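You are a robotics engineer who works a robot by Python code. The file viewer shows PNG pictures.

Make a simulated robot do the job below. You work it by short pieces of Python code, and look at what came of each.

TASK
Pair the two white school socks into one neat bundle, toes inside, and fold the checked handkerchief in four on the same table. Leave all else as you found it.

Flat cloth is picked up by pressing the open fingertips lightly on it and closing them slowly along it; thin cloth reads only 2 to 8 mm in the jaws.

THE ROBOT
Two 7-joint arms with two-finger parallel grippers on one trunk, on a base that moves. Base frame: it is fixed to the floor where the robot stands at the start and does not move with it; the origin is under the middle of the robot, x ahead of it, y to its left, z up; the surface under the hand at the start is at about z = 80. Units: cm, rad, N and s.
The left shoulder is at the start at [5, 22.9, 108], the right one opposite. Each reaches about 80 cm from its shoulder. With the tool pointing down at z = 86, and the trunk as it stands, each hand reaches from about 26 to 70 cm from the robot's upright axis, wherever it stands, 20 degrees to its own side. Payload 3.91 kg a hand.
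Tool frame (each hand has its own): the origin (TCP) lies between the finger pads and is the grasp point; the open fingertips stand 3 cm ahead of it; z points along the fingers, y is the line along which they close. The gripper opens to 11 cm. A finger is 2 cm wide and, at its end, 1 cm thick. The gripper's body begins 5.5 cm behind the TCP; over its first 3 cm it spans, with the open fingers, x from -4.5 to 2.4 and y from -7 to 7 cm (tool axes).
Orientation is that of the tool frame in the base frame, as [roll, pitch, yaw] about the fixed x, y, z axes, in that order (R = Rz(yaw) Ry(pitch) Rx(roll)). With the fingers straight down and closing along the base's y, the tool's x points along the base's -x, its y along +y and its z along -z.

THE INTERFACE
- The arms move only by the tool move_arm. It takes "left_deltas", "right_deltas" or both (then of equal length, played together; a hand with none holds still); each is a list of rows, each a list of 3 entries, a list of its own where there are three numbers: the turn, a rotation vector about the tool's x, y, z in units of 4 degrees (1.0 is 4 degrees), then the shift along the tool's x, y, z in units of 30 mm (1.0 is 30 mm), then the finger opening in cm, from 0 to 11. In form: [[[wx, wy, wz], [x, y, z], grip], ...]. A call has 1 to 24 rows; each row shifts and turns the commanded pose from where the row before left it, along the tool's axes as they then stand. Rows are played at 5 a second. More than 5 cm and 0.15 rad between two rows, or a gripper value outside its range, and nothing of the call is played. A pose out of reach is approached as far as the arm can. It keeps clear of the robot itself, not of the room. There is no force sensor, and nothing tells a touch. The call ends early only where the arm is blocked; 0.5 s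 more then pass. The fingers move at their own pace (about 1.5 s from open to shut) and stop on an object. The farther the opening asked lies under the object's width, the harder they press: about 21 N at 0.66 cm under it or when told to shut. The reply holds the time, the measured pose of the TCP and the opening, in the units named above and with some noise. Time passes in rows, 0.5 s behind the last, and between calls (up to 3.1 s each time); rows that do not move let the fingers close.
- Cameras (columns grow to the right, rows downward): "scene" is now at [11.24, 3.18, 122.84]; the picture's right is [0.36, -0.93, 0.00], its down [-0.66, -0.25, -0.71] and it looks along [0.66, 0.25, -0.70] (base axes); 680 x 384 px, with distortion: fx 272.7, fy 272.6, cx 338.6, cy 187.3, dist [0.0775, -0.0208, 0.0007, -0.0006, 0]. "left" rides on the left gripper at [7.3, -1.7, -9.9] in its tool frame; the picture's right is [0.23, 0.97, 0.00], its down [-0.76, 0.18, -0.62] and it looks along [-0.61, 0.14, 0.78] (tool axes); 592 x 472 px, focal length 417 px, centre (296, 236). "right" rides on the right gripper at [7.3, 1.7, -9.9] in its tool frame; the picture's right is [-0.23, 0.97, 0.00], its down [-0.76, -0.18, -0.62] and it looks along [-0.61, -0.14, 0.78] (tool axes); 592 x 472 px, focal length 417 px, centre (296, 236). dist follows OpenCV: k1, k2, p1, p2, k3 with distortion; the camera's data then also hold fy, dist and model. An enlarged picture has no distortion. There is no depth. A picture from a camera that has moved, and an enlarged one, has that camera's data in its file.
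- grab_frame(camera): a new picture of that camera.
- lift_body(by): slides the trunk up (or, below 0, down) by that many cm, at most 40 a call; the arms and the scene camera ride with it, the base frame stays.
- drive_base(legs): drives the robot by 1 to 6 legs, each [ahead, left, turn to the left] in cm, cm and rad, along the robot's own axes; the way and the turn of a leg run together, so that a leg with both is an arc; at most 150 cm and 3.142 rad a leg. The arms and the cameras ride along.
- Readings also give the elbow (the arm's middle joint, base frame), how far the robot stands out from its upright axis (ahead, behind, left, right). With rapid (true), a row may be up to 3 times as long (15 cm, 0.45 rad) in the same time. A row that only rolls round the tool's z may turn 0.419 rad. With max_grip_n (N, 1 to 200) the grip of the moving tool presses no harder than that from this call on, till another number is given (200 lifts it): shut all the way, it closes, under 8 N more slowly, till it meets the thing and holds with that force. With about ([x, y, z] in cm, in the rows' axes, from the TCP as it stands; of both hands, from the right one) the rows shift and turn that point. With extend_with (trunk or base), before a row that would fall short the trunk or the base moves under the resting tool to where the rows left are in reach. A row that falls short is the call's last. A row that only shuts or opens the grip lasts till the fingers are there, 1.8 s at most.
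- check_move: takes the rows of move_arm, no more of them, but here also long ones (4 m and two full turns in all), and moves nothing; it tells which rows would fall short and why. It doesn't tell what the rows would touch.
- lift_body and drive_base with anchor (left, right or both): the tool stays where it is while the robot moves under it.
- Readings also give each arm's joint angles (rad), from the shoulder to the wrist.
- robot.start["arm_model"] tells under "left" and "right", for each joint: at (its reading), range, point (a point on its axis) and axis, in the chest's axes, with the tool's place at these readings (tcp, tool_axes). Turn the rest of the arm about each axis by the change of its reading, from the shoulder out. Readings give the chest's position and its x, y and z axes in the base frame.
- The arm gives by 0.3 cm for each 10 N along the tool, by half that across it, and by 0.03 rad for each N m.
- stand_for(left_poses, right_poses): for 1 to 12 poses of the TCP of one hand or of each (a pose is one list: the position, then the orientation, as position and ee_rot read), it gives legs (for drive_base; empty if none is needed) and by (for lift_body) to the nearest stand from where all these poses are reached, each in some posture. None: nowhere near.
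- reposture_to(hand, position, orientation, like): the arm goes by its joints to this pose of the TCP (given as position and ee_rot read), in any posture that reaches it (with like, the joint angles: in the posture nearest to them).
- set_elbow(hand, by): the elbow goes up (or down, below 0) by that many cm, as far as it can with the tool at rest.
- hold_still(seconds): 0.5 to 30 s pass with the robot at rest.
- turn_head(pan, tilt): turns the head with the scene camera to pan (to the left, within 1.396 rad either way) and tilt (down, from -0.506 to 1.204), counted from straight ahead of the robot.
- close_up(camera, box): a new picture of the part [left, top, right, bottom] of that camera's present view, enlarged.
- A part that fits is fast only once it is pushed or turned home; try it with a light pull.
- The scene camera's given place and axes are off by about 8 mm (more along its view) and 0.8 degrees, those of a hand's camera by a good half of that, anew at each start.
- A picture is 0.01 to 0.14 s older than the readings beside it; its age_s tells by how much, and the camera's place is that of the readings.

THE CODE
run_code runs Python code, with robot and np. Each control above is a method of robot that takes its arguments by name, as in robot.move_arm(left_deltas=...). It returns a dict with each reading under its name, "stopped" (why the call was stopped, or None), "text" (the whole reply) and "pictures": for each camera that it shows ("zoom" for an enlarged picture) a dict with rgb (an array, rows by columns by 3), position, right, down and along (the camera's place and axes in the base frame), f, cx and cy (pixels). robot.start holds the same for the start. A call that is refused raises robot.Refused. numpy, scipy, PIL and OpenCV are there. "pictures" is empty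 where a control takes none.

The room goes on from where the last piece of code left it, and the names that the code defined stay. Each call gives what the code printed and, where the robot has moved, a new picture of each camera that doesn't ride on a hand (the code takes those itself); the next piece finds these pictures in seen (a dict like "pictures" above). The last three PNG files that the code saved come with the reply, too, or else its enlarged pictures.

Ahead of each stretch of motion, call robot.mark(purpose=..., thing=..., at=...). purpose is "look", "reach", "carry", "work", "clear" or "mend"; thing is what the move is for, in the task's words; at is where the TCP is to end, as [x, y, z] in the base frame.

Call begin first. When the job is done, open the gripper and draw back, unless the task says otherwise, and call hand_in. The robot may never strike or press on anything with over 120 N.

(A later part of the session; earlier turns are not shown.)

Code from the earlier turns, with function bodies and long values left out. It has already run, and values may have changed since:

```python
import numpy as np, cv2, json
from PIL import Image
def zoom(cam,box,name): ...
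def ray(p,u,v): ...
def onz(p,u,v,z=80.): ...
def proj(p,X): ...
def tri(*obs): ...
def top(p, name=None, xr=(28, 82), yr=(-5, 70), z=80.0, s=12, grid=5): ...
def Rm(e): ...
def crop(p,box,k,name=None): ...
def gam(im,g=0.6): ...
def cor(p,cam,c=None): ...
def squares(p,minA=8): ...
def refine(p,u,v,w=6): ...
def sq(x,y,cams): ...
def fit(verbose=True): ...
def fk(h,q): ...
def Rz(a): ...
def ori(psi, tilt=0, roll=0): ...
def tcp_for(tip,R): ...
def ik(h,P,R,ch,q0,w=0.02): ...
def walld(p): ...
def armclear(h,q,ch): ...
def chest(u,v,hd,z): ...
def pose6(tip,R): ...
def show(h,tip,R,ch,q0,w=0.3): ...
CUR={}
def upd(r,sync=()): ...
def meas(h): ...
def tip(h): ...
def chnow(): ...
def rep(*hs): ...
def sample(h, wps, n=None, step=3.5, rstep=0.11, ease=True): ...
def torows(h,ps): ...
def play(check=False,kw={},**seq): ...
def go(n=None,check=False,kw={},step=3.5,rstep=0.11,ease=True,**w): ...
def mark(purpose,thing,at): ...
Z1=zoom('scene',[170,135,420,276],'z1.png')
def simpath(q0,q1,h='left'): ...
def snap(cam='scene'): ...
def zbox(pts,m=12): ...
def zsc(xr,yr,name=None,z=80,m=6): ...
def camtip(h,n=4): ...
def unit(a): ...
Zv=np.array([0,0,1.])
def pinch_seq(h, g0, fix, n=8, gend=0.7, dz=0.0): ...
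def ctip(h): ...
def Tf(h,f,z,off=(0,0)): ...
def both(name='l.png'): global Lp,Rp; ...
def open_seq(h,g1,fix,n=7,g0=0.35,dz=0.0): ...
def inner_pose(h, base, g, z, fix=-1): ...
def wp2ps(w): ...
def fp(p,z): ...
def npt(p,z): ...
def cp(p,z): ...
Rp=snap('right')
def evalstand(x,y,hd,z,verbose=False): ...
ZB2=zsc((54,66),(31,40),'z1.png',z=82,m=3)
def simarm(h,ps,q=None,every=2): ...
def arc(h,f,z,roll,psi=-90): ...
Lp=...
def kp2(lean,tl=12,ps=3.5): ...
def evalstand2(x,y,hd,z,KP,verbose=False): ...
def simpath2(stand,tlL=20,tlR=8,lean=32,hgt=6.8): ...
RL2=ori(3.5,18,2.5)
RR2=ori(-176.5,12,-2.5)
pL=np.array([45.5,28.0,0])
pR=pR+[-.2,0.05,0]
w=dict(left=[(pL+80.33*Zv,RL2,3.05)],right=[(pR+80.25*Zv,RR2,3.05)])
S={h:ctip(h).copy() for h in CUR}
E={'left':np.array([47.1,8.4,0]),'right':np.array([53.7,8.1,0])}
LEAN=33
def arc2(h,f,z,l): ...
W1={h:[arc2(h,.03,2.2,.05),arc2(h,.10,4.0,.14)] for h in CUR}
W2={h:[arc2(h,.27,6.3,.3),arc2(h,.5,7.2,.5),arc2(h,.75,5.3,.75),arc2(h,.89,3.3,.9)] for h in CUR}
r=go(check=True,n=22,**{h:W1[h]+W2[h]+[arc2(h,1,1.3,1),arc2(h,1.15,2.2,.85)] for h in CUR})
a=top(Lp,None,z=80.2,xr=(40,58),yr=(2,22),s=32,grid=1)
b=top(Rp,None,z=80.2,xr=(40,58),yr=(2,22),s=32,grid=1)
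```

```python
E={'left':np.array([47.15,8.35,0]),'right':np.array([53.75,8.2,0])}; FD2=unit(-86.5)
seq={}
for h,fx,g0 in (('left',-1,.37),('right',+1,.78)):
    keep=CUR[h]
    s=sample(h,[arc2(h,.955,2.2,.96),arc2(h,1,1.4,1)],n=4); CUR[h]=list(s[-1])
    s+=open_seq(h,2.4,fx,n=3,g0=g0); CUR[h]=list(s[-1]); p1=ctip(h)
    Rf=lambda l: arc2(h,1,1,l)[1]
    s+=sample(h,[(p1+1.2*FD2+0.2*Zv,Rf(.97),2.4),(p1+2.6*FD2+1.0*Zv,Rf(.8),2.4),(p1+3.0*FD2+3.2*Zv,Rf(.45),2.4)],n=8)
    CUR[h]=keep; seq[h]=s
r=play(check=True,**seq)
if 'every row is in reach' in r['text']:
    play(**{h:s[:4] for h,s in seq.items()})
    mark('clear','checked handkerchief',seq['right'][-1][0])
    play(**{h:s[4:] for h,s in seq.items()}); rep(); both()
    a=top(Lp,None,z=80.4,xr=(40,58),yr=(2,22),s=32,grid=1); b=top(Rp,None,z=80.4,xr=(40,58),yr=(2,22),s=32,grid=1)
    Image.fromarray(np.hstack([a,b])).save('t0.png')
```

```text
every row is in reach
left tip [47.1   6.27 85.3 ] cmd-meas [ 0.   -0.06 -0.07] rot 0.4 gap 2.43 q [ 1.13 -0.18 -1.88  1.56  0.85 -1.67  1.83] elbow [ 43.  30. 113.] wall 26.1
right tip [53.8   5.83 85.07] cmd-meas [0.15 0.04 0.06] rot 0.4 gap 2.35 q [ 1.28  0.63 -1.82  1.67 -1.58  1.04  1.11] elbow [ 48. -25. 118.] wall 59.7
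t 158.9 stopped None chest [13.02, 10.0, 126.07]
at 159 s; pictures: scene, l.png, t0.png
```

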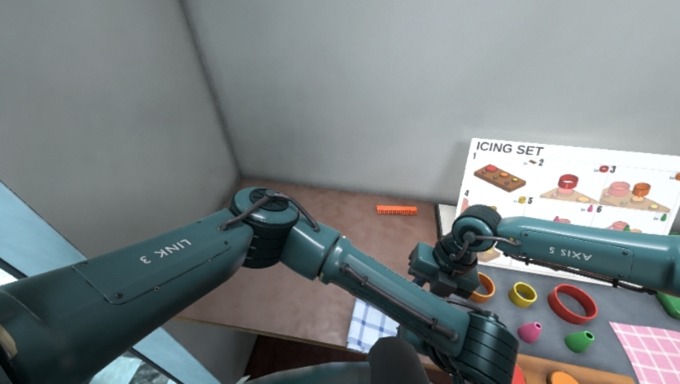

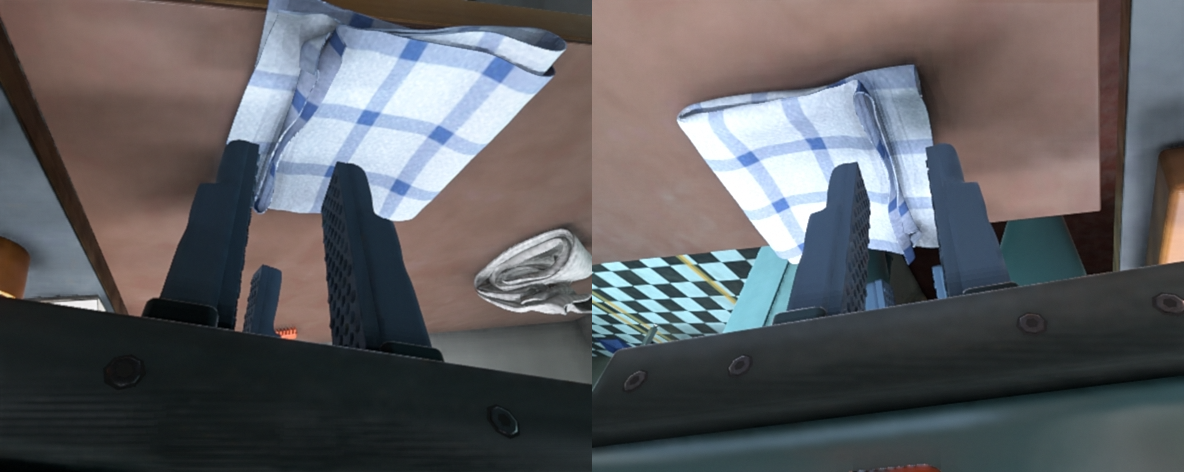

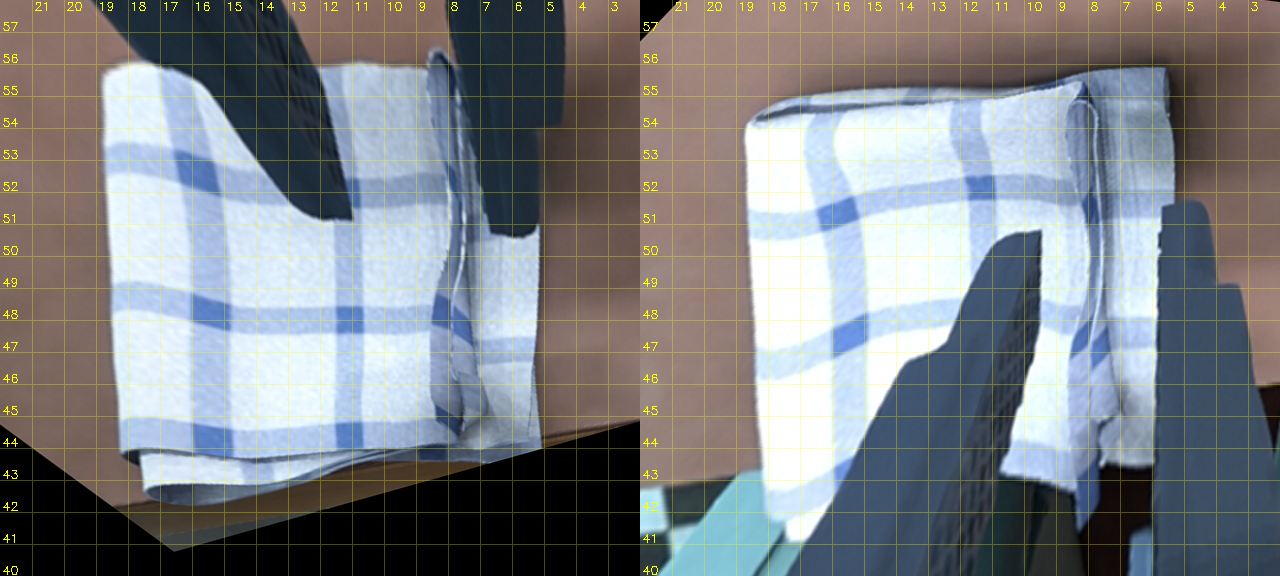

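```python
def pinpose(h,C,g,dh):
    # C: contact point of the pinning finger; dh: how much higher the sweeping finger stands
    a=np.degrees(np.arctan(dh/(g+1.0)))
    R,sy=(ori(3.5,18,a),1) if h=='left' else (ori(-176.5,11,-a),-1)
    return (C-R@np.array([0.95,sy*(g/2+0.7),3.0]),R,g)
CP={'left':np.array([45.4,11.0,80.2]),'right':np.array([54.0,11.1,80.25])}
seq={}
for h in CUR:
    keep=CUR[h]; P,R,g=pinpose(h,CP[h],0.4,0.2); t=P+3*R[:,2]
    s=sample(h,[(t+[0,-.8,4.3],R,0.6),(t+[0,0,2.0],R,0.4),(t,R,0.4)],n=10)
    s+=[pinpose(h,CP[h],gg,0.2) for gg in np.linspace(0.4,4.3,9)[1:]]
    CUR[h]=list(s[-1]); p1=ctip(h); R=CUR[h][1]
    s+=sample(h,[(p1+[0,0,1.4],R,4.3),(p1+[0,0,4.5],R,4.3)],n=5)
    CUR[h]=keep; seq[h]=s
r=play(check=True,**seq)
if 'every row is in reach' in r['text']:
    mark('work','checked handkerchief',seq['right'][17][0])
    play(**seq); rep(); both()
    a=top(Lp,None,z=80.4,xr=(40,58),yr=(2,22),s=32,grid=1); b=top(Rp,None,z=80.4,xr=(40,58),yr=(2,22),s=32,grid=1)
    Image.fromarray(np.hstack([a,b])).save('t0.png')
```

```text
every row is in reach
left tip [46.27  8.24 85.17] cmd-meas [ 0.17 -0.03 -0.07] rot 0.1 gap 4.29 q [ 1.14  0.08 -1.87  1.83  0.74 -1.42  1.84] elbow [ 43.  38. 112.] wall 20.6
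right tip [53.    8.1  85.17] cmd-meas [ 0.28  0.1  -0.14] rot 0.3 gap 4.24 q [ 1.33  0.39 -1.88  1.57 -1.62  1.26  1.28] elbow [ 51. -17. 119.] wall 51.4
t 163.8 stopped None chest [13.02, 10.02, 126.05]
at 164 s; pictures: scene, l.png, t0.png
```

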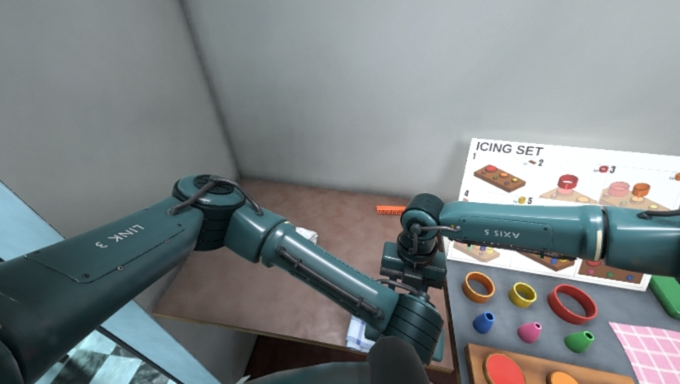

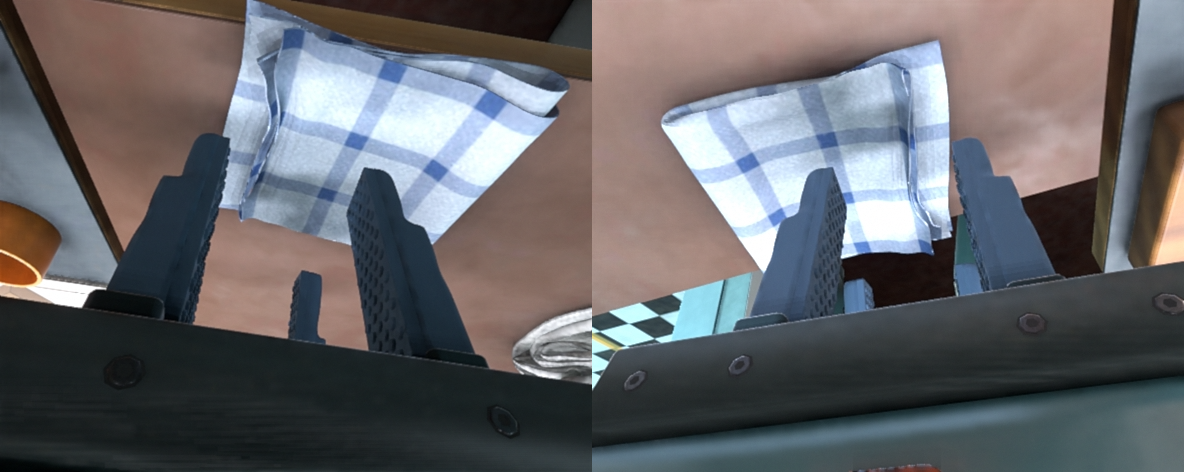

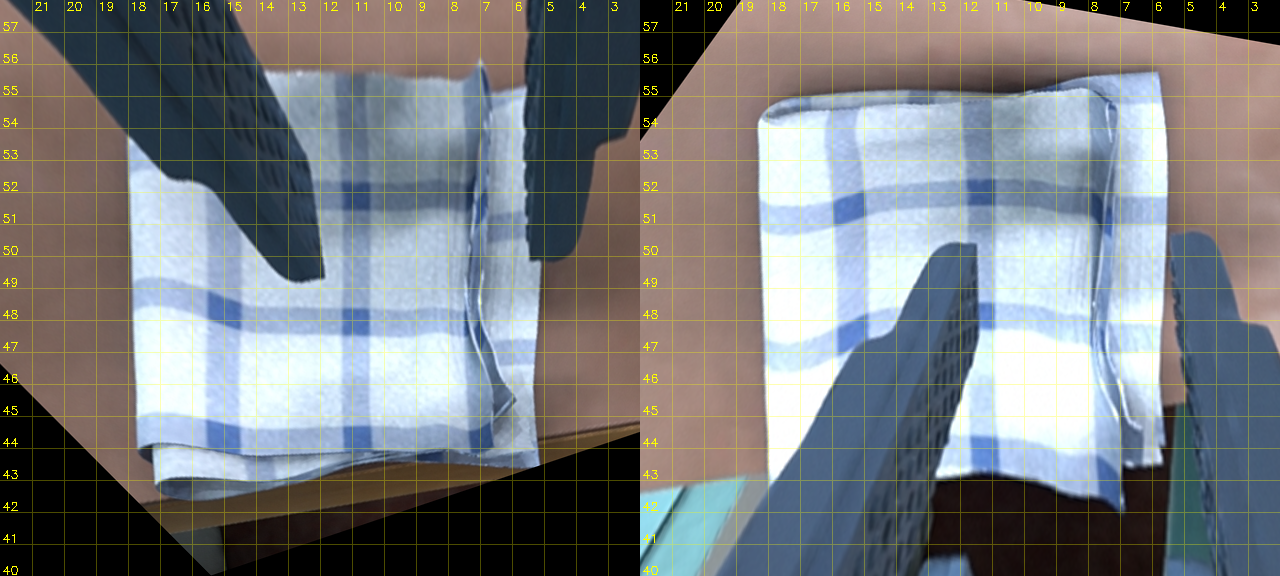

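```python
a=robot.close_up(camera='left',box=[200,0,380,144])['pictures']['zoom']; b=robot.close_up(camera='right',box=[230,25,390,153])['pictures']['zoom']
c=robot.close_up(camera='left',box=[190,110,350,238])['pictures']['zoom']; d=robot.close_up(camera='right',box=[240,150,390,270])['pictures']['zoom']
Image.fromarray(np.vstack([np.hstack([a['rgb'],b['rgb']]),np.hstack([c['rgb'],d['rgb']])])).save('l.png')
for n,a_,b_ in [('top near corner',(285,29),(342,255)),('top far corner',(241,222),(314,68)),('L3 near corner',(258,62),(354,237)),('fold2 near top',(557,117),(160,262))]:
    print(n,tri((Lp,*a_),(Rp,*b_)))
```

```text
top near corner (array([43.37672016,  6.76957775, 81.51588197]), [0.1655908923456096, 0.16559089234560773])
top far corner (array([55.20006083,  7.12828278, 81.09593697]), [0.1324765550764096, 0.1324765550764098])
L3 near corner (array([44.85082635,  6.06604149, 81.49721254]), [0.07253461770597582, 0.0725346177059749])
fold2 near top (array([44.08190578, 18.06526091, 80.28425272]), [0.18782519729158798, 0.18782519729158906])
at 164 s; pictures: l.png
```

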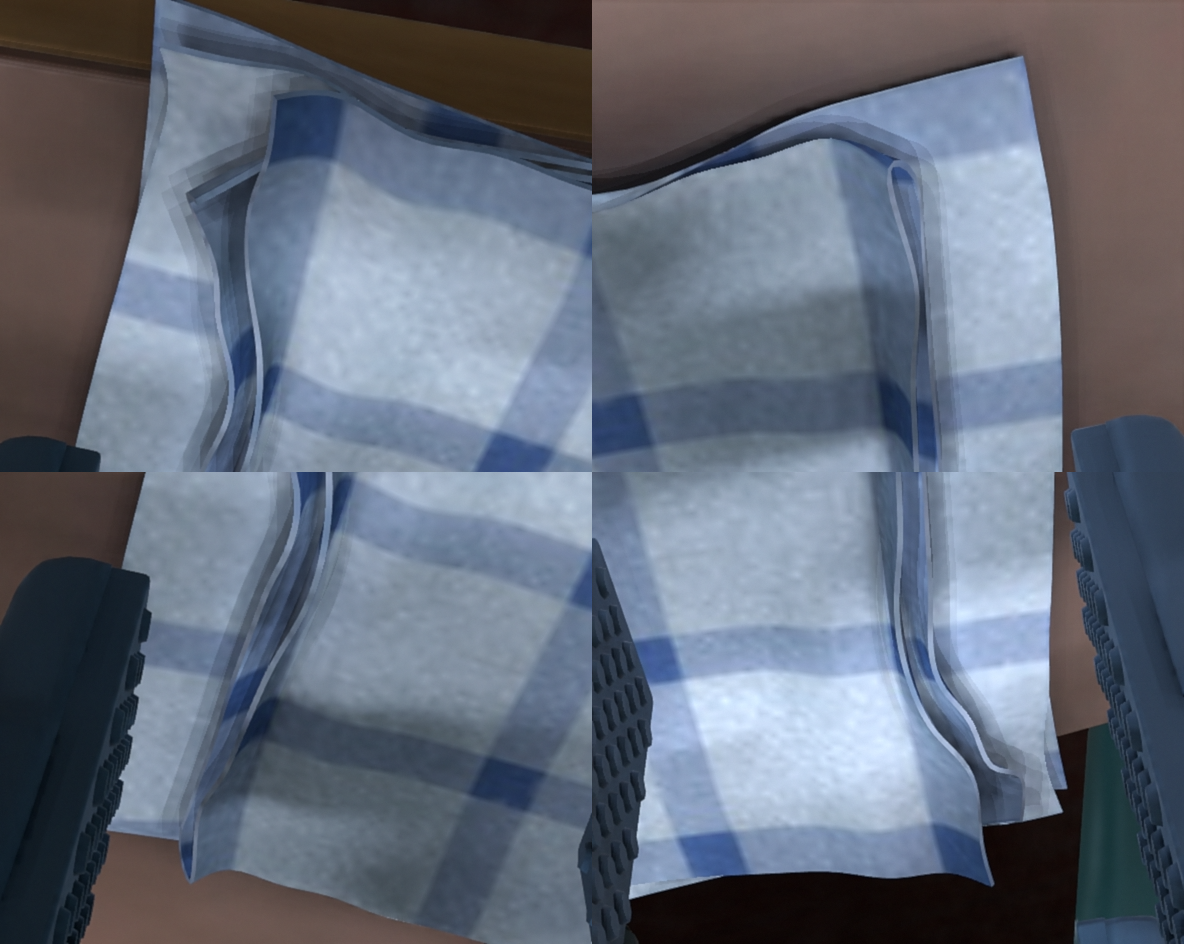

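```python
wl=[((42,13,88),ori(5,20,0),5.0),((36,20,91),ori(8,22,0),6.0)]
simarm('left',sample('left',wl),every=2)
RE=ori(-180,0,0); pe=np.array([50.6,7.45,0])
wr=[((52,7.7,84.5),ori(-178,6,-1),2.4),(pe+82.5*Zv,RE,2.0),(pe+80.8*Zv,RE,2.0)]
sl=sample('left',wl,n=10); sr=[CUR['right']]*2+sample('right',wr,n=10)
r=play(check=True,left=sl,right=sr)
```

```text
0 [45.  9. 86.] e 0.00 wall 19.9 [ 1.15  0.1  -1.88  1.9   0.73 -1.46  1.87] [ 42.  39. 113.]
2 [42. 13. 88.] e 0.00 wall 17.5 [ 1.17  0.18 -1.9   2.1   0.7  -1.58  1.98] [ 42.  41. 113.]
4 [39. 17. 90.] e 0.00 wall 14.4 [ 1.17  0.28 -1.94  2.31  0.65 -1.69  2.1 ] [ 41.  44. 114.]
6 [36. 20. 91.] e 0.00 wall 12.2 [ 1.17  0.35 -1.99  2.45  0.59 -1.75  2.17] [ 40.  46. 114.]
left hand would fall short: row 9, 10 (row 9: the arm would meet the robot's body; short by 1.5 cm and 0.017 rad; no clear posture reaches the last pose from here; it does with the base -7.1 cm ahead and 7.1 to the left; it does with the tool turned by [-0.192, 0.157, -0.07] rad about the base axes; with extend_with the robot looks for a place from which the rows are in reach)
at 164 s; pictures: scene
```

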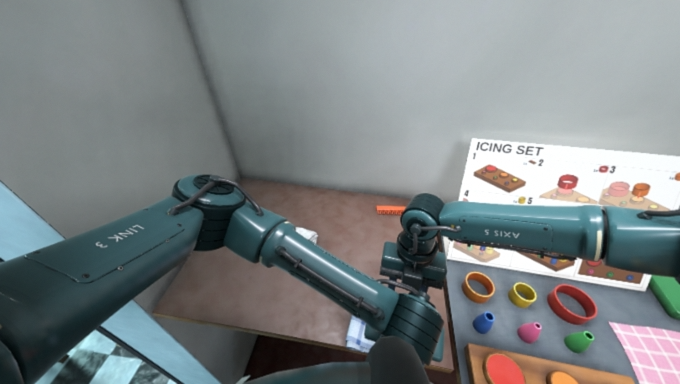

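```python
wl=[((44.5,15,88),ori(5,15,0),5.0),((44,27,90),ori(8,10,0),6.0)]
simarm('left',sample('left',wl),every=2)
sl=sample('left',wl,n=10); sr=[CUR['right']]*2+sample('right',wr,n=10)
r=play(check=True,left=sl,right=sr)
if 'every row is in reach' in r['text']:
    mark('mend','checked handkerchief',pe+83.8*Zv)
    play(left=sl,right=sr); rep(); both()
    ZH=zsc((40,58),(3,22),'z1.png',m=3)
```

```text
0 [46. 10. 86.] e 0.00 wall 19.4 [ 1.16  0.12 -1.87  1.89  0.76 -1.44  1.84] [ 42.  39. 113.]
2 [45. 14. 88.] e 0.00 wall 15.2 [ 1.2   0.26 -1.85  2.04  0.82 -1.48  1.85] [ 42.  43. 115.]
4 [44. 20. 89.] e 0.00 wall 9.2 [ 1.25  0.46 -1.85  2.17  0.87 -1.45  1.79] [ 40.  49. 117.]
6 [44. 25. 90.] e 0.00 wall 4.0 [ 1.29  0.65 -1.85  2.23  0.92 -1.39  1.69] [ 37.  54. 118.]
7 [44. 27. 90.] e 0.00 wall 2.3 [ 1.3   0.71 -1.85  2.25  0.94 -1.37  1.65] [ 36.  55. 119.]
every row is in reach
STOPPED stopped in row 11 (left hand): the arm was blocked; the commanded pose is now the measured one
left tip [43.99 25.32 89.79] cmd-meas [0. 0. 0.] rot 0.0 gap 5.94 q [ 1.29  0.65 -1.84  2.24  0.92 -1.4   1.7 ] elbow [ 37.  54. 118.] wall 4.0
right tip [50.59  7.37 83.  ] cmd-meas [0. 0. 0.] rot 0.0 gap 2.06 q [ 1.32  0.44 -1.98  1.79 -1.91  1.14  1.6 ] elbow [ 50. -20. 118.] wall 52.2
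t 166.3 stopped stopped in row 11 (left hand): the arm was blocked; the commanded pose is now the measured one chest [13.02, 10.01, 125.99]
at 166 s; pictures: scene, l.png, z1.png
```

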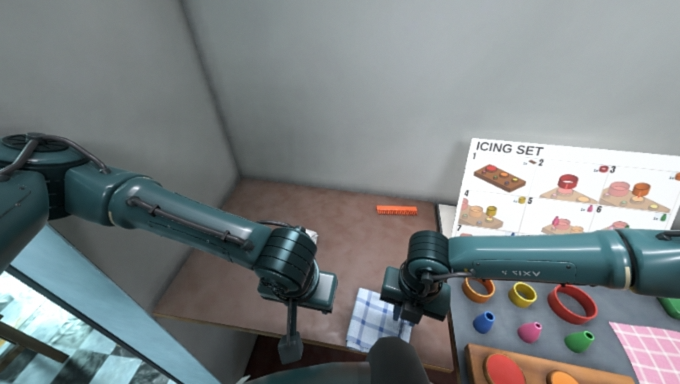

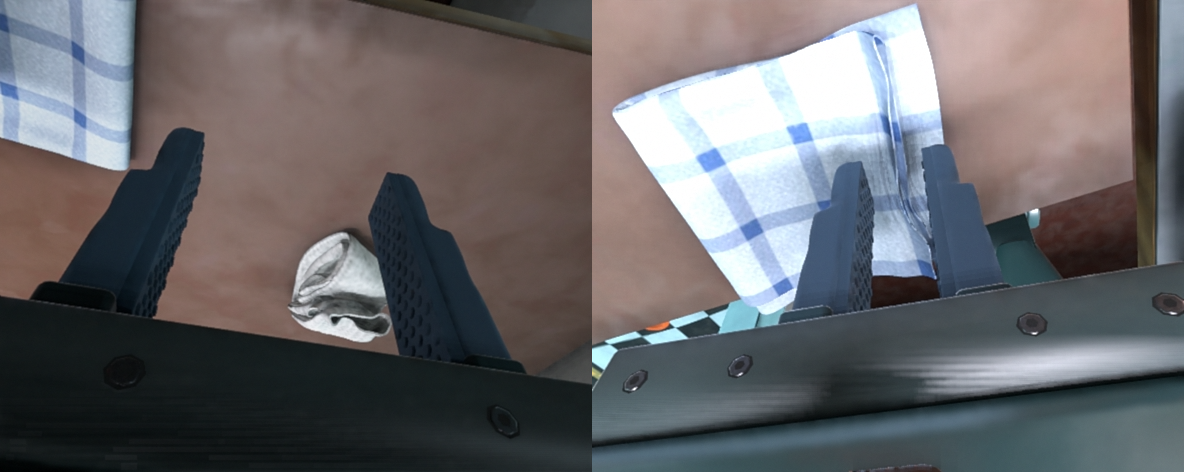

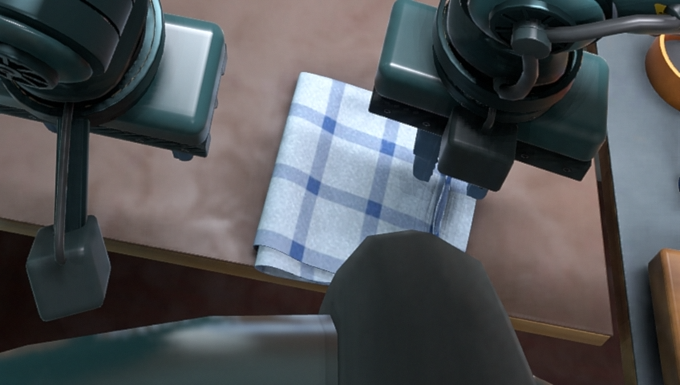

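```python
wl=[((43.5,18,89),ori(6,14,0),6.0)]
sl=sample('left',wl,n=6); q=simarm('left',sl,every=1)
r=play(check=True,left=sl)
if 'every row is in reach' in r['text'] and armclear('left',q,chnow())[0]>10:
    mark('mend','left arm clear of the wall',sl[-1][0])
    play(left=sl); rep()
```

```text
0 [44. 24. 90.] e 0.00 wall 4.7 [ 1.28  0.62 -1.85  2.23  0.9  -1.4   1.71] [ 37.  53. 118.]
1 [44. 23. 90.] e 0.00 wall 6.0 [ 1.27  0.57 -1.85  2.22  0.89 -1.42  1.74] [ 38.  52. 117.]
2 [44. 22. 89.] e 0.00 wall 7.5 [ 1.26  0.52 -1.85  2.2   0.87 -1.44  1.78] [ 39.  51. 117.]
3 [44. 20. 89.] e 0.00 wall 9.1 [ 1.24  0.46 -1.85  2.19  0.86 -1.46  1.81] [ 40.  49. 116.]
4 [44. 19. 89.] e 0.00 wall 10.5 [ 1.23  0.42 -1.85  2.17  0.85 -1.48  1.83] [ 40.  48. 116.]
5 [44. 18. 89.] e 0.00 wall 11.4 [ 1.23  0.38 -1.85  2.16  0.84 -1.49  1.85] [ 41.  47. 116.]
every row is in reach
left tip [43.45 17.79 89.1 ] cmd-meas [ 0.03  0.19 -0.11] rot 0.4 gap 5.94 q [ 1.23  0.38 -1.84  2.16  0.84 -1.49  1.85] elbow [ 41.  47. 115.] wall 11.3
right tip [50.57  7.39 82.98] cmd-meas [ 0.02 -0.02  0.02] rot 0.0 gap 2.06 q [ 1.32  0.44 -1.98  1.79 -1.91  1.14  1.6 ] elbow [ 50. -20. 118.] wall 52.0
t 168.1 stopped None chest [13.12, 10.13, 126.03]
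at 168 s; pictures: scene
```

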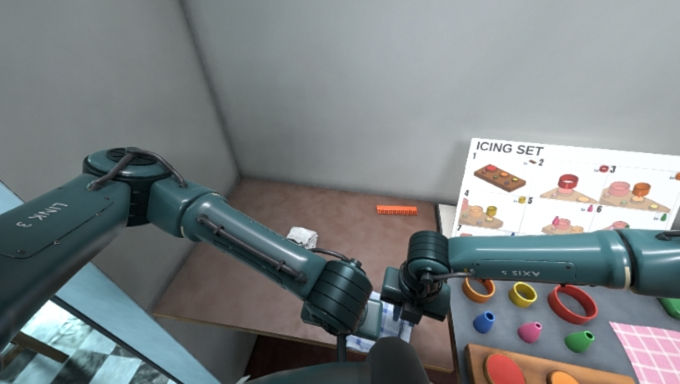

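```python
mark('mend','checked handkerchief',pe+83.8*Zv)
s=sample('right',[(pe+80.8*Zv,RE,2.0)],n=4)
s+=[(s[-1][0]+[0,-.01*i,0],RE,g) for i,g in enumerate((1.5,1.0,0.5,0.04,0.04))]
play(right=s); rep('right'); both()
```

```text
right tip [50.52  7.43 80.72] cmd-meas [ 0.08 -0.02  0.08] rot 0.5 gap 0.19 q [ 1.28  0.43 -2.    1.75 -1.97  1.1   1.61] elbow [ 50. -19. 117.] wall 52.0
t 171.7 stopped None chest [13.12, 10.14, 126.03]
at 172 s; pictures: scene, l.png
```

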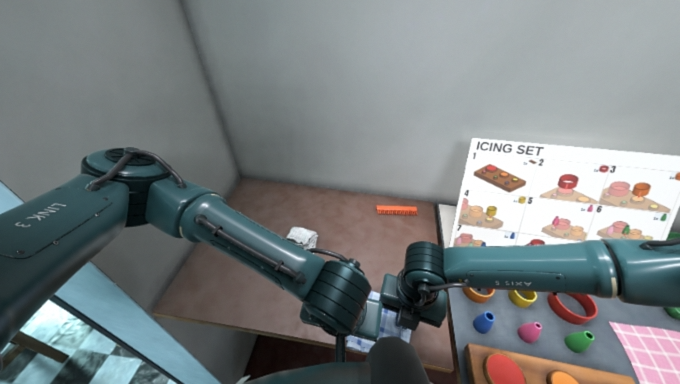

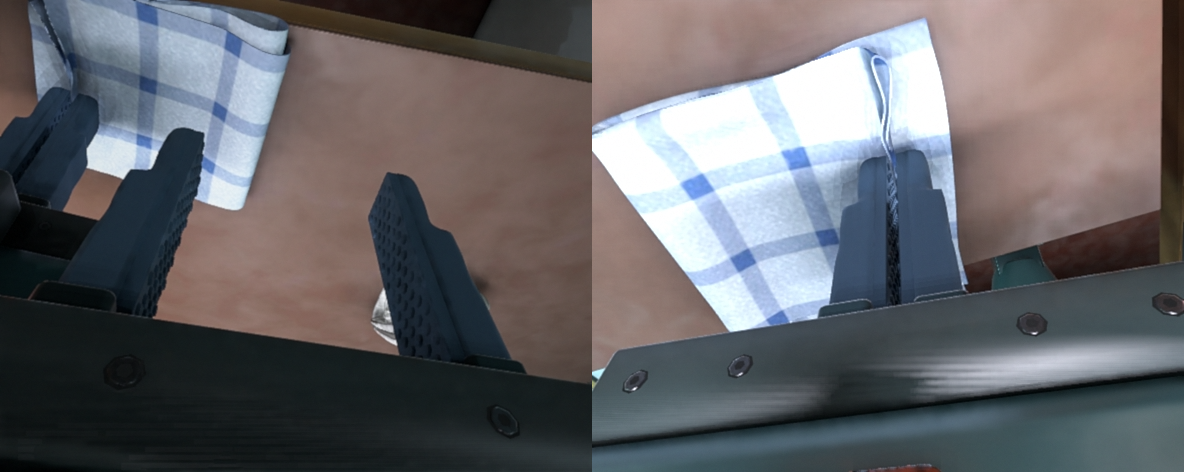

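```python
mark('work','checked handkerchief',tcp_for((50.7,5.8,81.25),ori(-180,0,33)))
go(right=[((50.65,6.8,81.3),ori(-180,0,16),0.04),((50.7,5.75,81.25),ori(-180,0,33),0.04)],n=8); rep('right'); both()
a=top(Lp,None,z=80.3,xr=(40,58),yr=(2,22),s=32,grid=1); b=top(Rp,None,z=80.3,xr=(40,58),yr=(2,22),s=32,grid=1)
Image.fromarray(np.hstack([a,b])).save('t0.png')
```

```text
right tip [50.61  5.78 81.19] cmd-meas [ 0.08 -0.03  0.06] rot 0.5 gap 0.19 q [ 1.16  0.83 -1.96  1.85 -1.86  0.46  1.18] elbow [ 44. -31. 116.] wall 65.5
t 173.8 stopped None chest [13.11, 10.13, 126.02]
at 174 s; pictures: scene, l.png, t0.png
```

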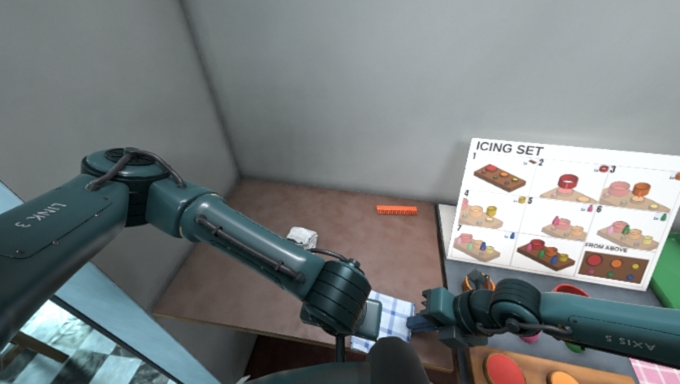

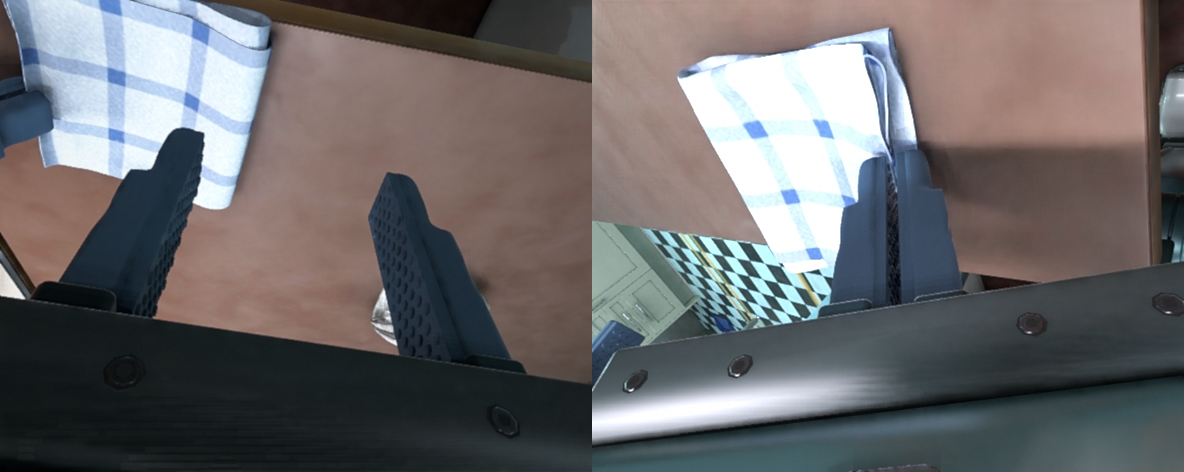

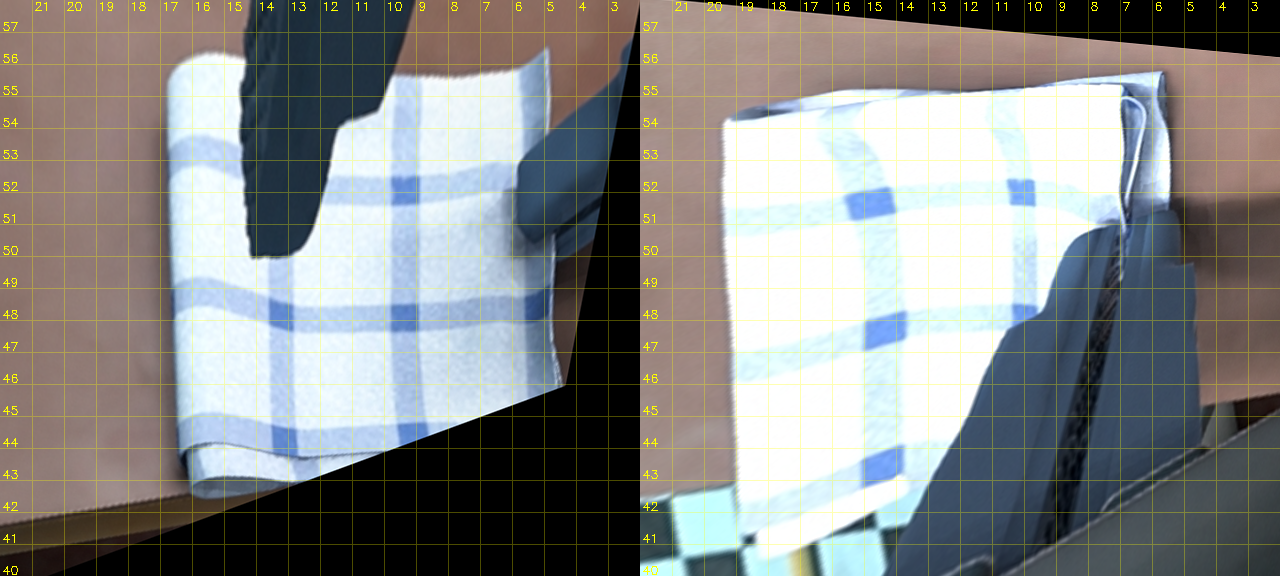

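```python
h='right'; keep=CUR[h]; Rq=CUR[h][1]
s1=open_seq(h,1.6,+1,n=2,g0=0.19); CUR[h]=list(s1[-1]); p1=ctip(h)
s1+=sample(h,[(p1+[0,-1.0,0.3],ori(-180,0,31),1.6),(p1+[.3,-1.0,2.2],ori(-180,0,22),2.2)],n=4); CUR[h]=list(s1[-1])
pp=np.array([52.8,11.0,0]); RP=ori(-180,0,0)
s2=sample(h,[(pp+[0,-1.5,83.8],ori(-180,0,6),4.4),(pp+82*Zv,RP,4.6),(pp+80.25*Zv,RP,4.6)],n=9); CUR[h]=list(s2[-1])
s3=sample(h,[(pp+[4.3,.4,80.25],RP,4.6)],n=7); CUR[h]=keep
r=play(check=True,right=s1+s2+s3)
if 'every row is in reach' in r['text']:
    mark('reach','checked handkerchief',s2[-1][0]); play(right=s1+s2); rep('right')
    mark('carry','checked handkerchief',s3[-1][0]); play(right=s3); rep('right'); both()
    a=top(Lp,None,z=80.3,xr=(42,62),yr=(2,22),s=32,grid=1); b=top(Rp,None,z=80.3,xr=(42,62),yr=(2,22),s=32,grid=1)
    Image.fromarray(np.hstack([a,b])).save('t0.png')
```

```text
every row is in reach
right tip [52.73 11.01 80.24] cmd-meas [ 0.08 -0.02  0.01] rot 0.3 gap 4.63 q [ 1.28  0.3  -1.98  1.59 -1.9   1.1   1.56] elbow [ 51. -15. 116.] wall 48.7
t 177.2 stopped None chest [13.1, 10.14, 125.98]
right tip [56.94 11.48 80.15] cmd-meas [ 0.16 -0.09  0.1 ] rot 0.4 gap 4.63 q [ 1.28  0.27 -1.96  1.42 -1.81  1.09  1.4 ] elbow [ 51. -14. 117.] wall 49.1
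t 178.9 stopped None chest [13.06, 10.03, 125.96]
at 179 s; pictures: scene, l.png, t0.png
```

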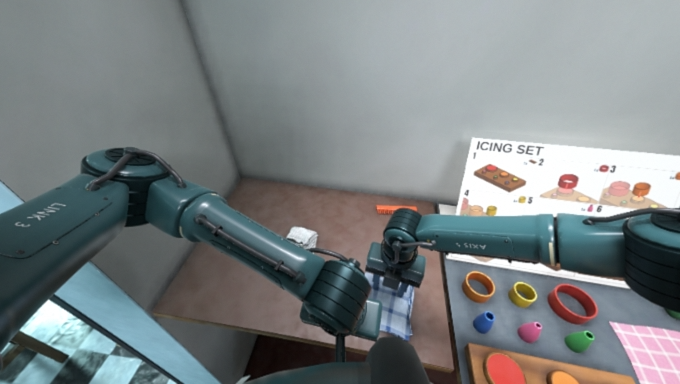

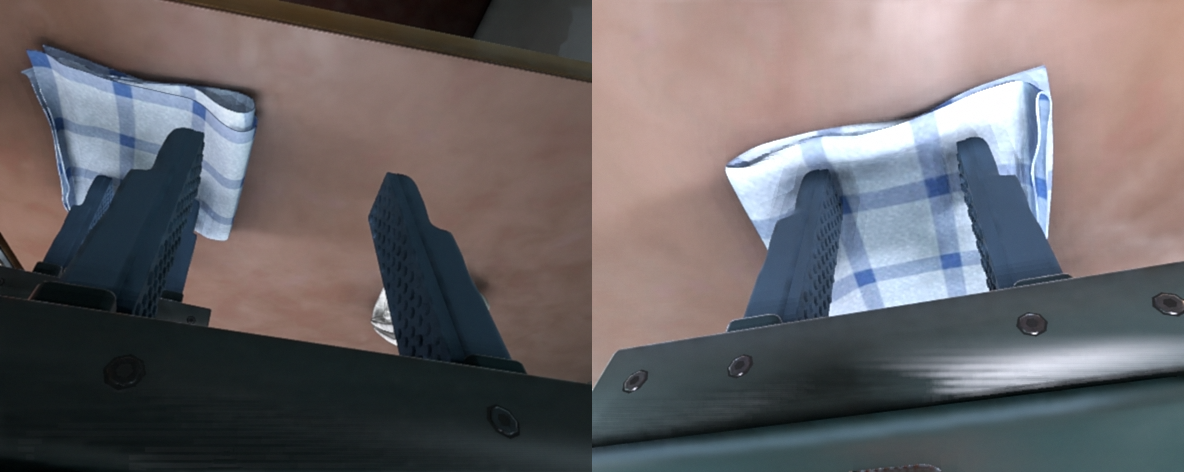

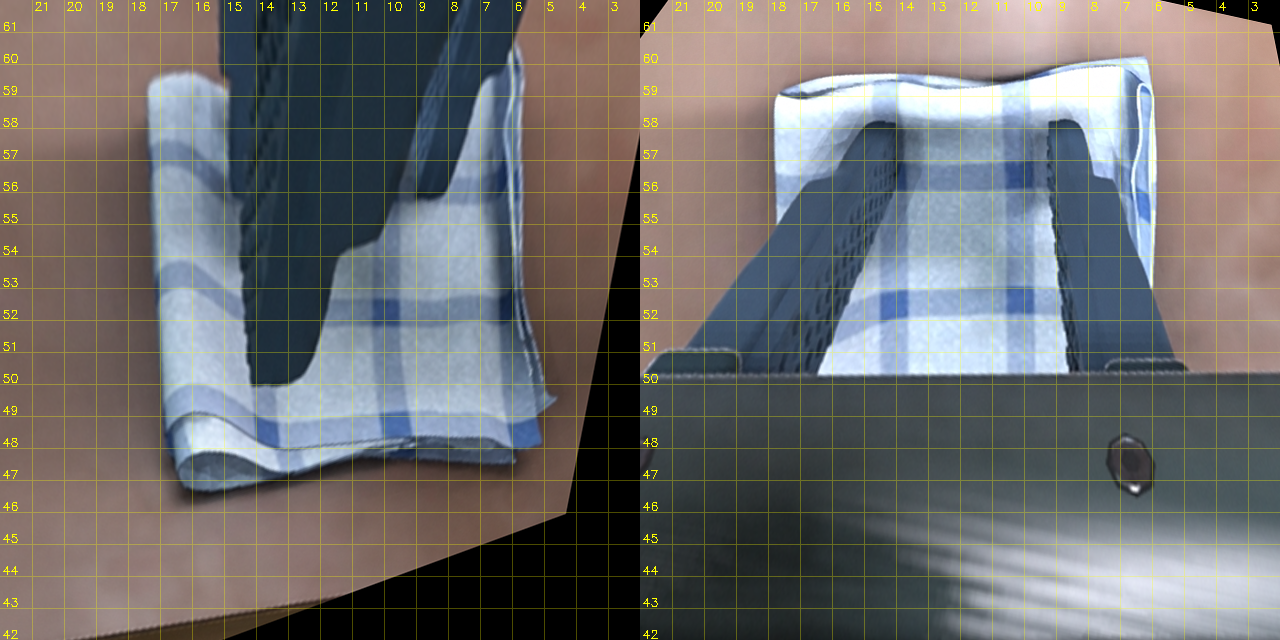

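```python
p1=ctip('right')
wr=[(p1+[0,0,2.5],RP,4.6),(p1+[-2,-3,9],ori(-172,3,3),8.0),((47,-4,94),ori(-160,5,5),10.5)]
sr=sample('right',wr); q=simarm('right',sr,every=3)
r=play(check=True,right=sr)
if 'every row is in reach' in r['text']:
    mark('clear','checked handkerchief',sr[-1][0]); play(right=sr); rep(); both()
    ZH=zsc((45,62),(3,20),'z1.png',m=3); ZB3=zsc((54,66),(31,40),'z2.png',z=82,m=3)
```

```text
0 [57. 11. 82.] e 0.00 wall 49.2 [ 1.31  0.28 -1.94  1.46 -1.79  1.11  1.41] [ 51. -15. 118.]
3 [55.  9. 89.] e 0.00 wall 52.8 [ 1.44  0.46 -1.89  1.71 -1.68  1.18  1.29] [ 51. -20. 122.]
6 [51.  2. 93.] e 0.00 wall 58.6 [ 1.53  0.71 -1.9   2.01 -1.66  1.22  1.18] [ 48. -27. 124.]
9 [47. -4. 94.] e 0.00 wall 64.2 [ 1.56  0.95 -1.94  2.22 -1.69  1.24  1.06] [ 44. -33. 125.]
every row is in reach
left tip [43.43 17.79 89.1 ] cmd-meas [ 0.05  0.19 -0.11] rot 0.4 gap 5.94 q [ 1.23  0.38 -1.84  2.16  0.84 -1.49  1.85] elbow [ 41.  47. 116.] wall 11.4
right tip [46.8  -4.08 93.9 ] cmd-meas [0.19 0.08 0.1 ] rot 0.2 gap 10.49 q [ 1.56  0.96 -1.94  2.22 -1.69  1.24  1.06] elbow [ 44. -33. 125.] wall 64.3
t 181.6 stopped None chest [13.08, 10.01, 126.02]
at 182 s; pictures: scene, l.png, z1.png, z2.png
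```

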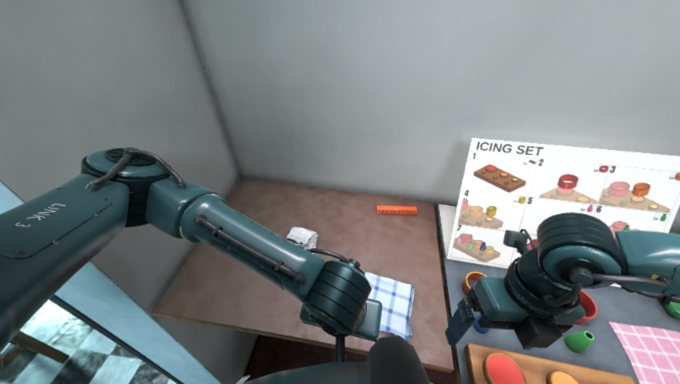

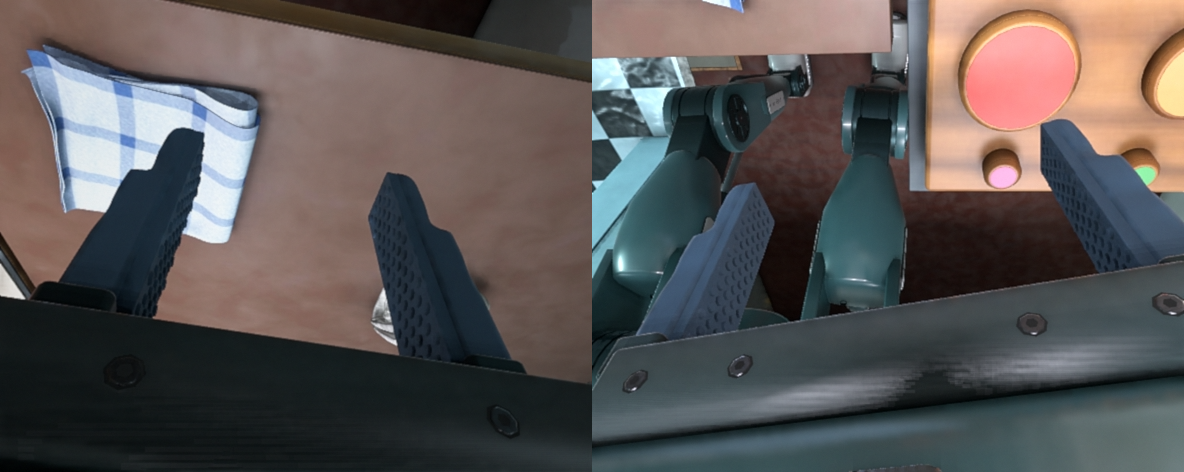

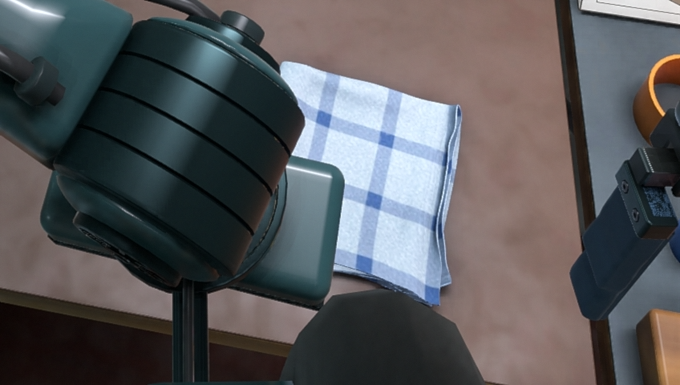

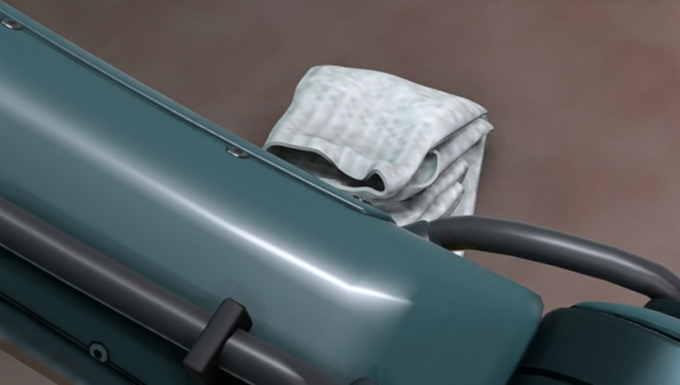

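```python
sl=sample('left',[((42.5,15,93),ori(6,14,0),10.5)],n=5); q=simarm('left',sl,every=4)
r=play(check=True,left=sl)
if 'every row is in reach' in r['text'] and armclear('left',q,chnow())[0]>10:
    mark('clear','checked handkerchief',(28.5,13,96)); play(left=sl)
    r=upd(robot.drive_base(legs=[[-14,0,0]]),sync=('left','right')); rep(); both()
    ZF=zsc((44,86),(2,44),'z1.png',m=3); ZB3=zsc((54,66),(31,40),'z2.png',z=82,m=3)
```

```text
0 [43. 18. 90.] e 0.00 wall 11.9 [ 1.23  0.37 -1.84  2.16  0.85 -1.51  1.86] [ 41.  47. 116.]
4 [42. 15. 93.] e 0.00 wall 14.7 [ 1.27  0.28 -1.76  2.19  0.94 -1.6   1.92] [ 42.  44. 117.]
every row is in reach
left tip [28.62 12.99 93.19] cmd-meas [0. 0. 0.] rot 0.0 gap 10.5 q [ 1.26  0.28 -1.75  2.19  0.94 -1.61  1.91] elbow [ 29.  42. 117.] wall 15.8
right tip [33.11 -5.86 93.82] cmd-meas [0. 0. 0.] rot 0.0 gap 10.49 q [ 1.56  0.96 -1.94  2.22 -1.69  1.24  1.06] elbow [ 30. -35. 125.] wall 64.4
t 184.7 stopped None chest [-0.65, 8.14, 125.98]
at 185 s; pictures: scene, l.png, z1.png, z2.png
```

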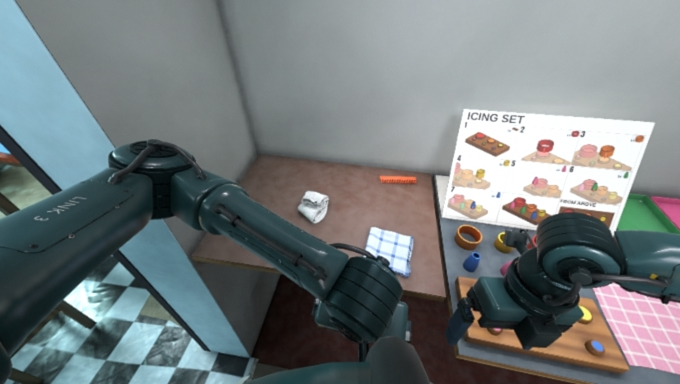

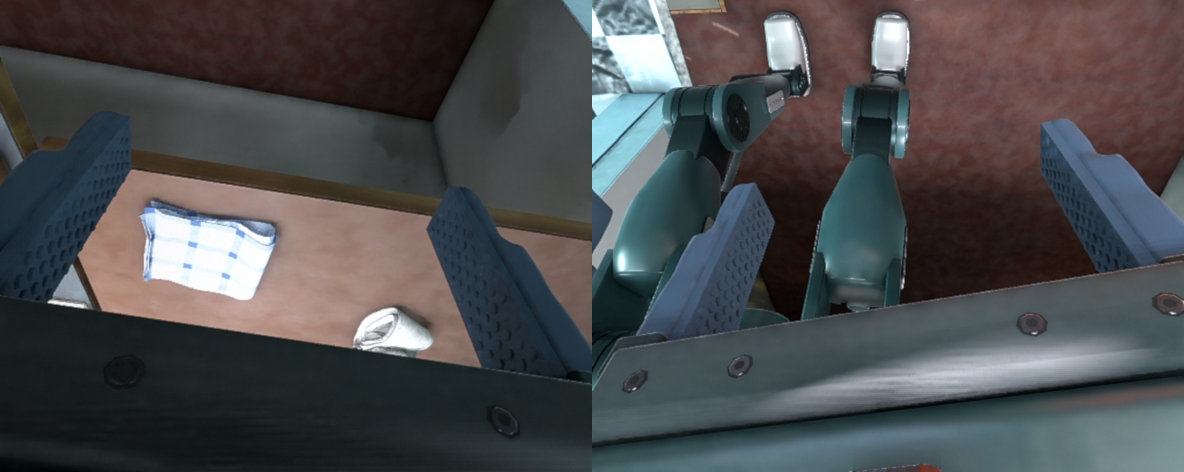

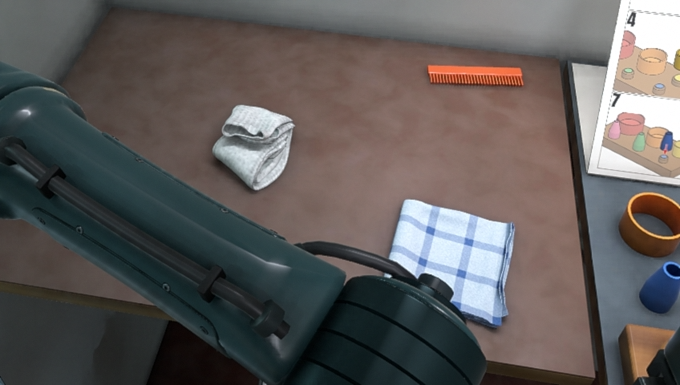

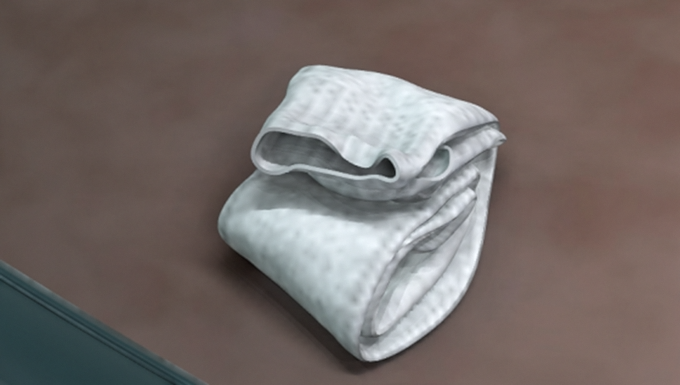

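```python
a=top(ZF,None,z=80.15,xr=(40,88),yr=(0,46),s=14); b=top(cor(Z1,'scene'),None,z=80.15,xr=(40,88),yr=(0,46),s=14)
Image.fromarray(np.hstack([b,a])).save('t0.png')
z=cor(robot.close_up(camera='left',box=[120,170,300,314])['pictures']['zoom'],'left'); 
Image.fromarray(z['rgb']).save('l.png')
for n,p,q in [('cuff L',(251,155),(247,178)),('backR',(499,121),(489,96)),('frontL',(219,226),(225,237)),('frontR',(369,361),(374,359))]:
    X,e=tri((ZB3,*p),(ZB2,*q)); print(n,X.round(1),round(e[0],2))
```

```text
cuff L [57.8 37.8 84.9] 0.04
backR [64.7 32.3 81.7] 0.01
frontL [57.6 39.2 81.4] 0.06
frontR [54.7 32.9 80.6] 0.13
at 185 s; pictures: t0.png, l.png
```

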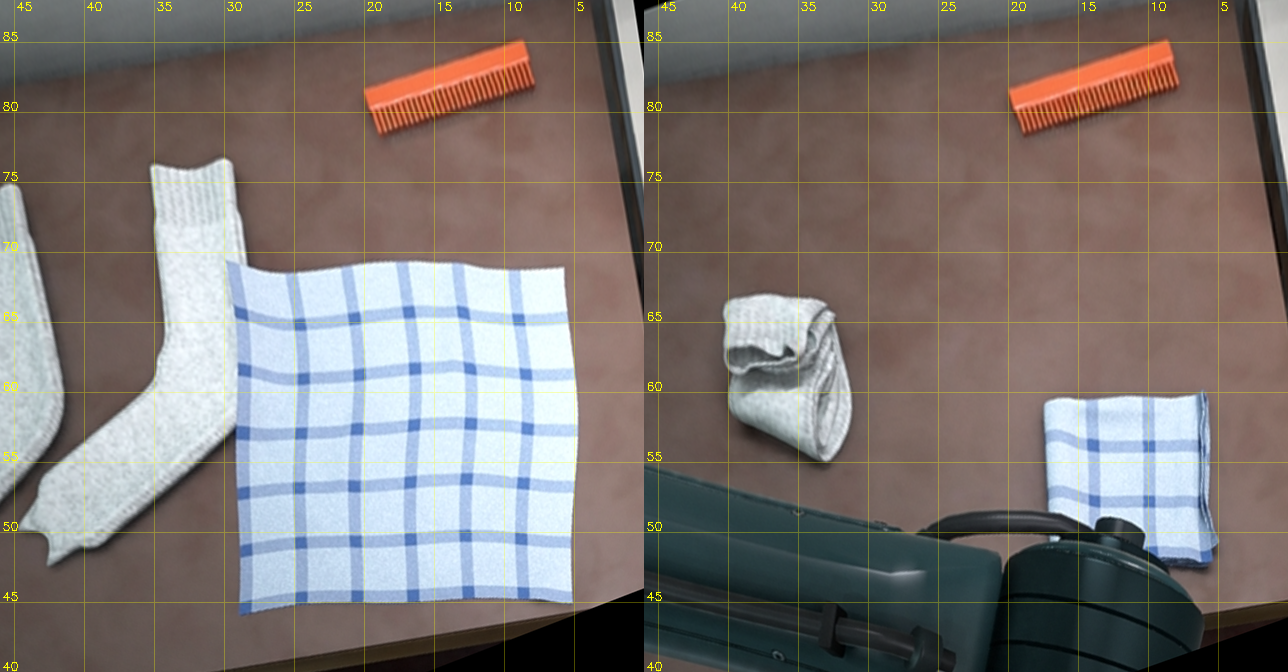

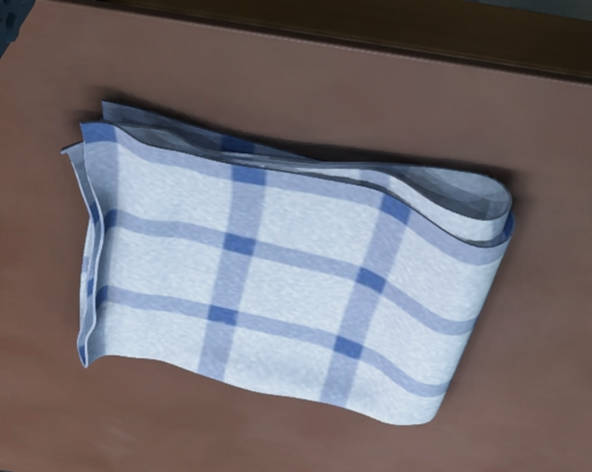

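Request:
hand_in()

```text
Handed in.
```

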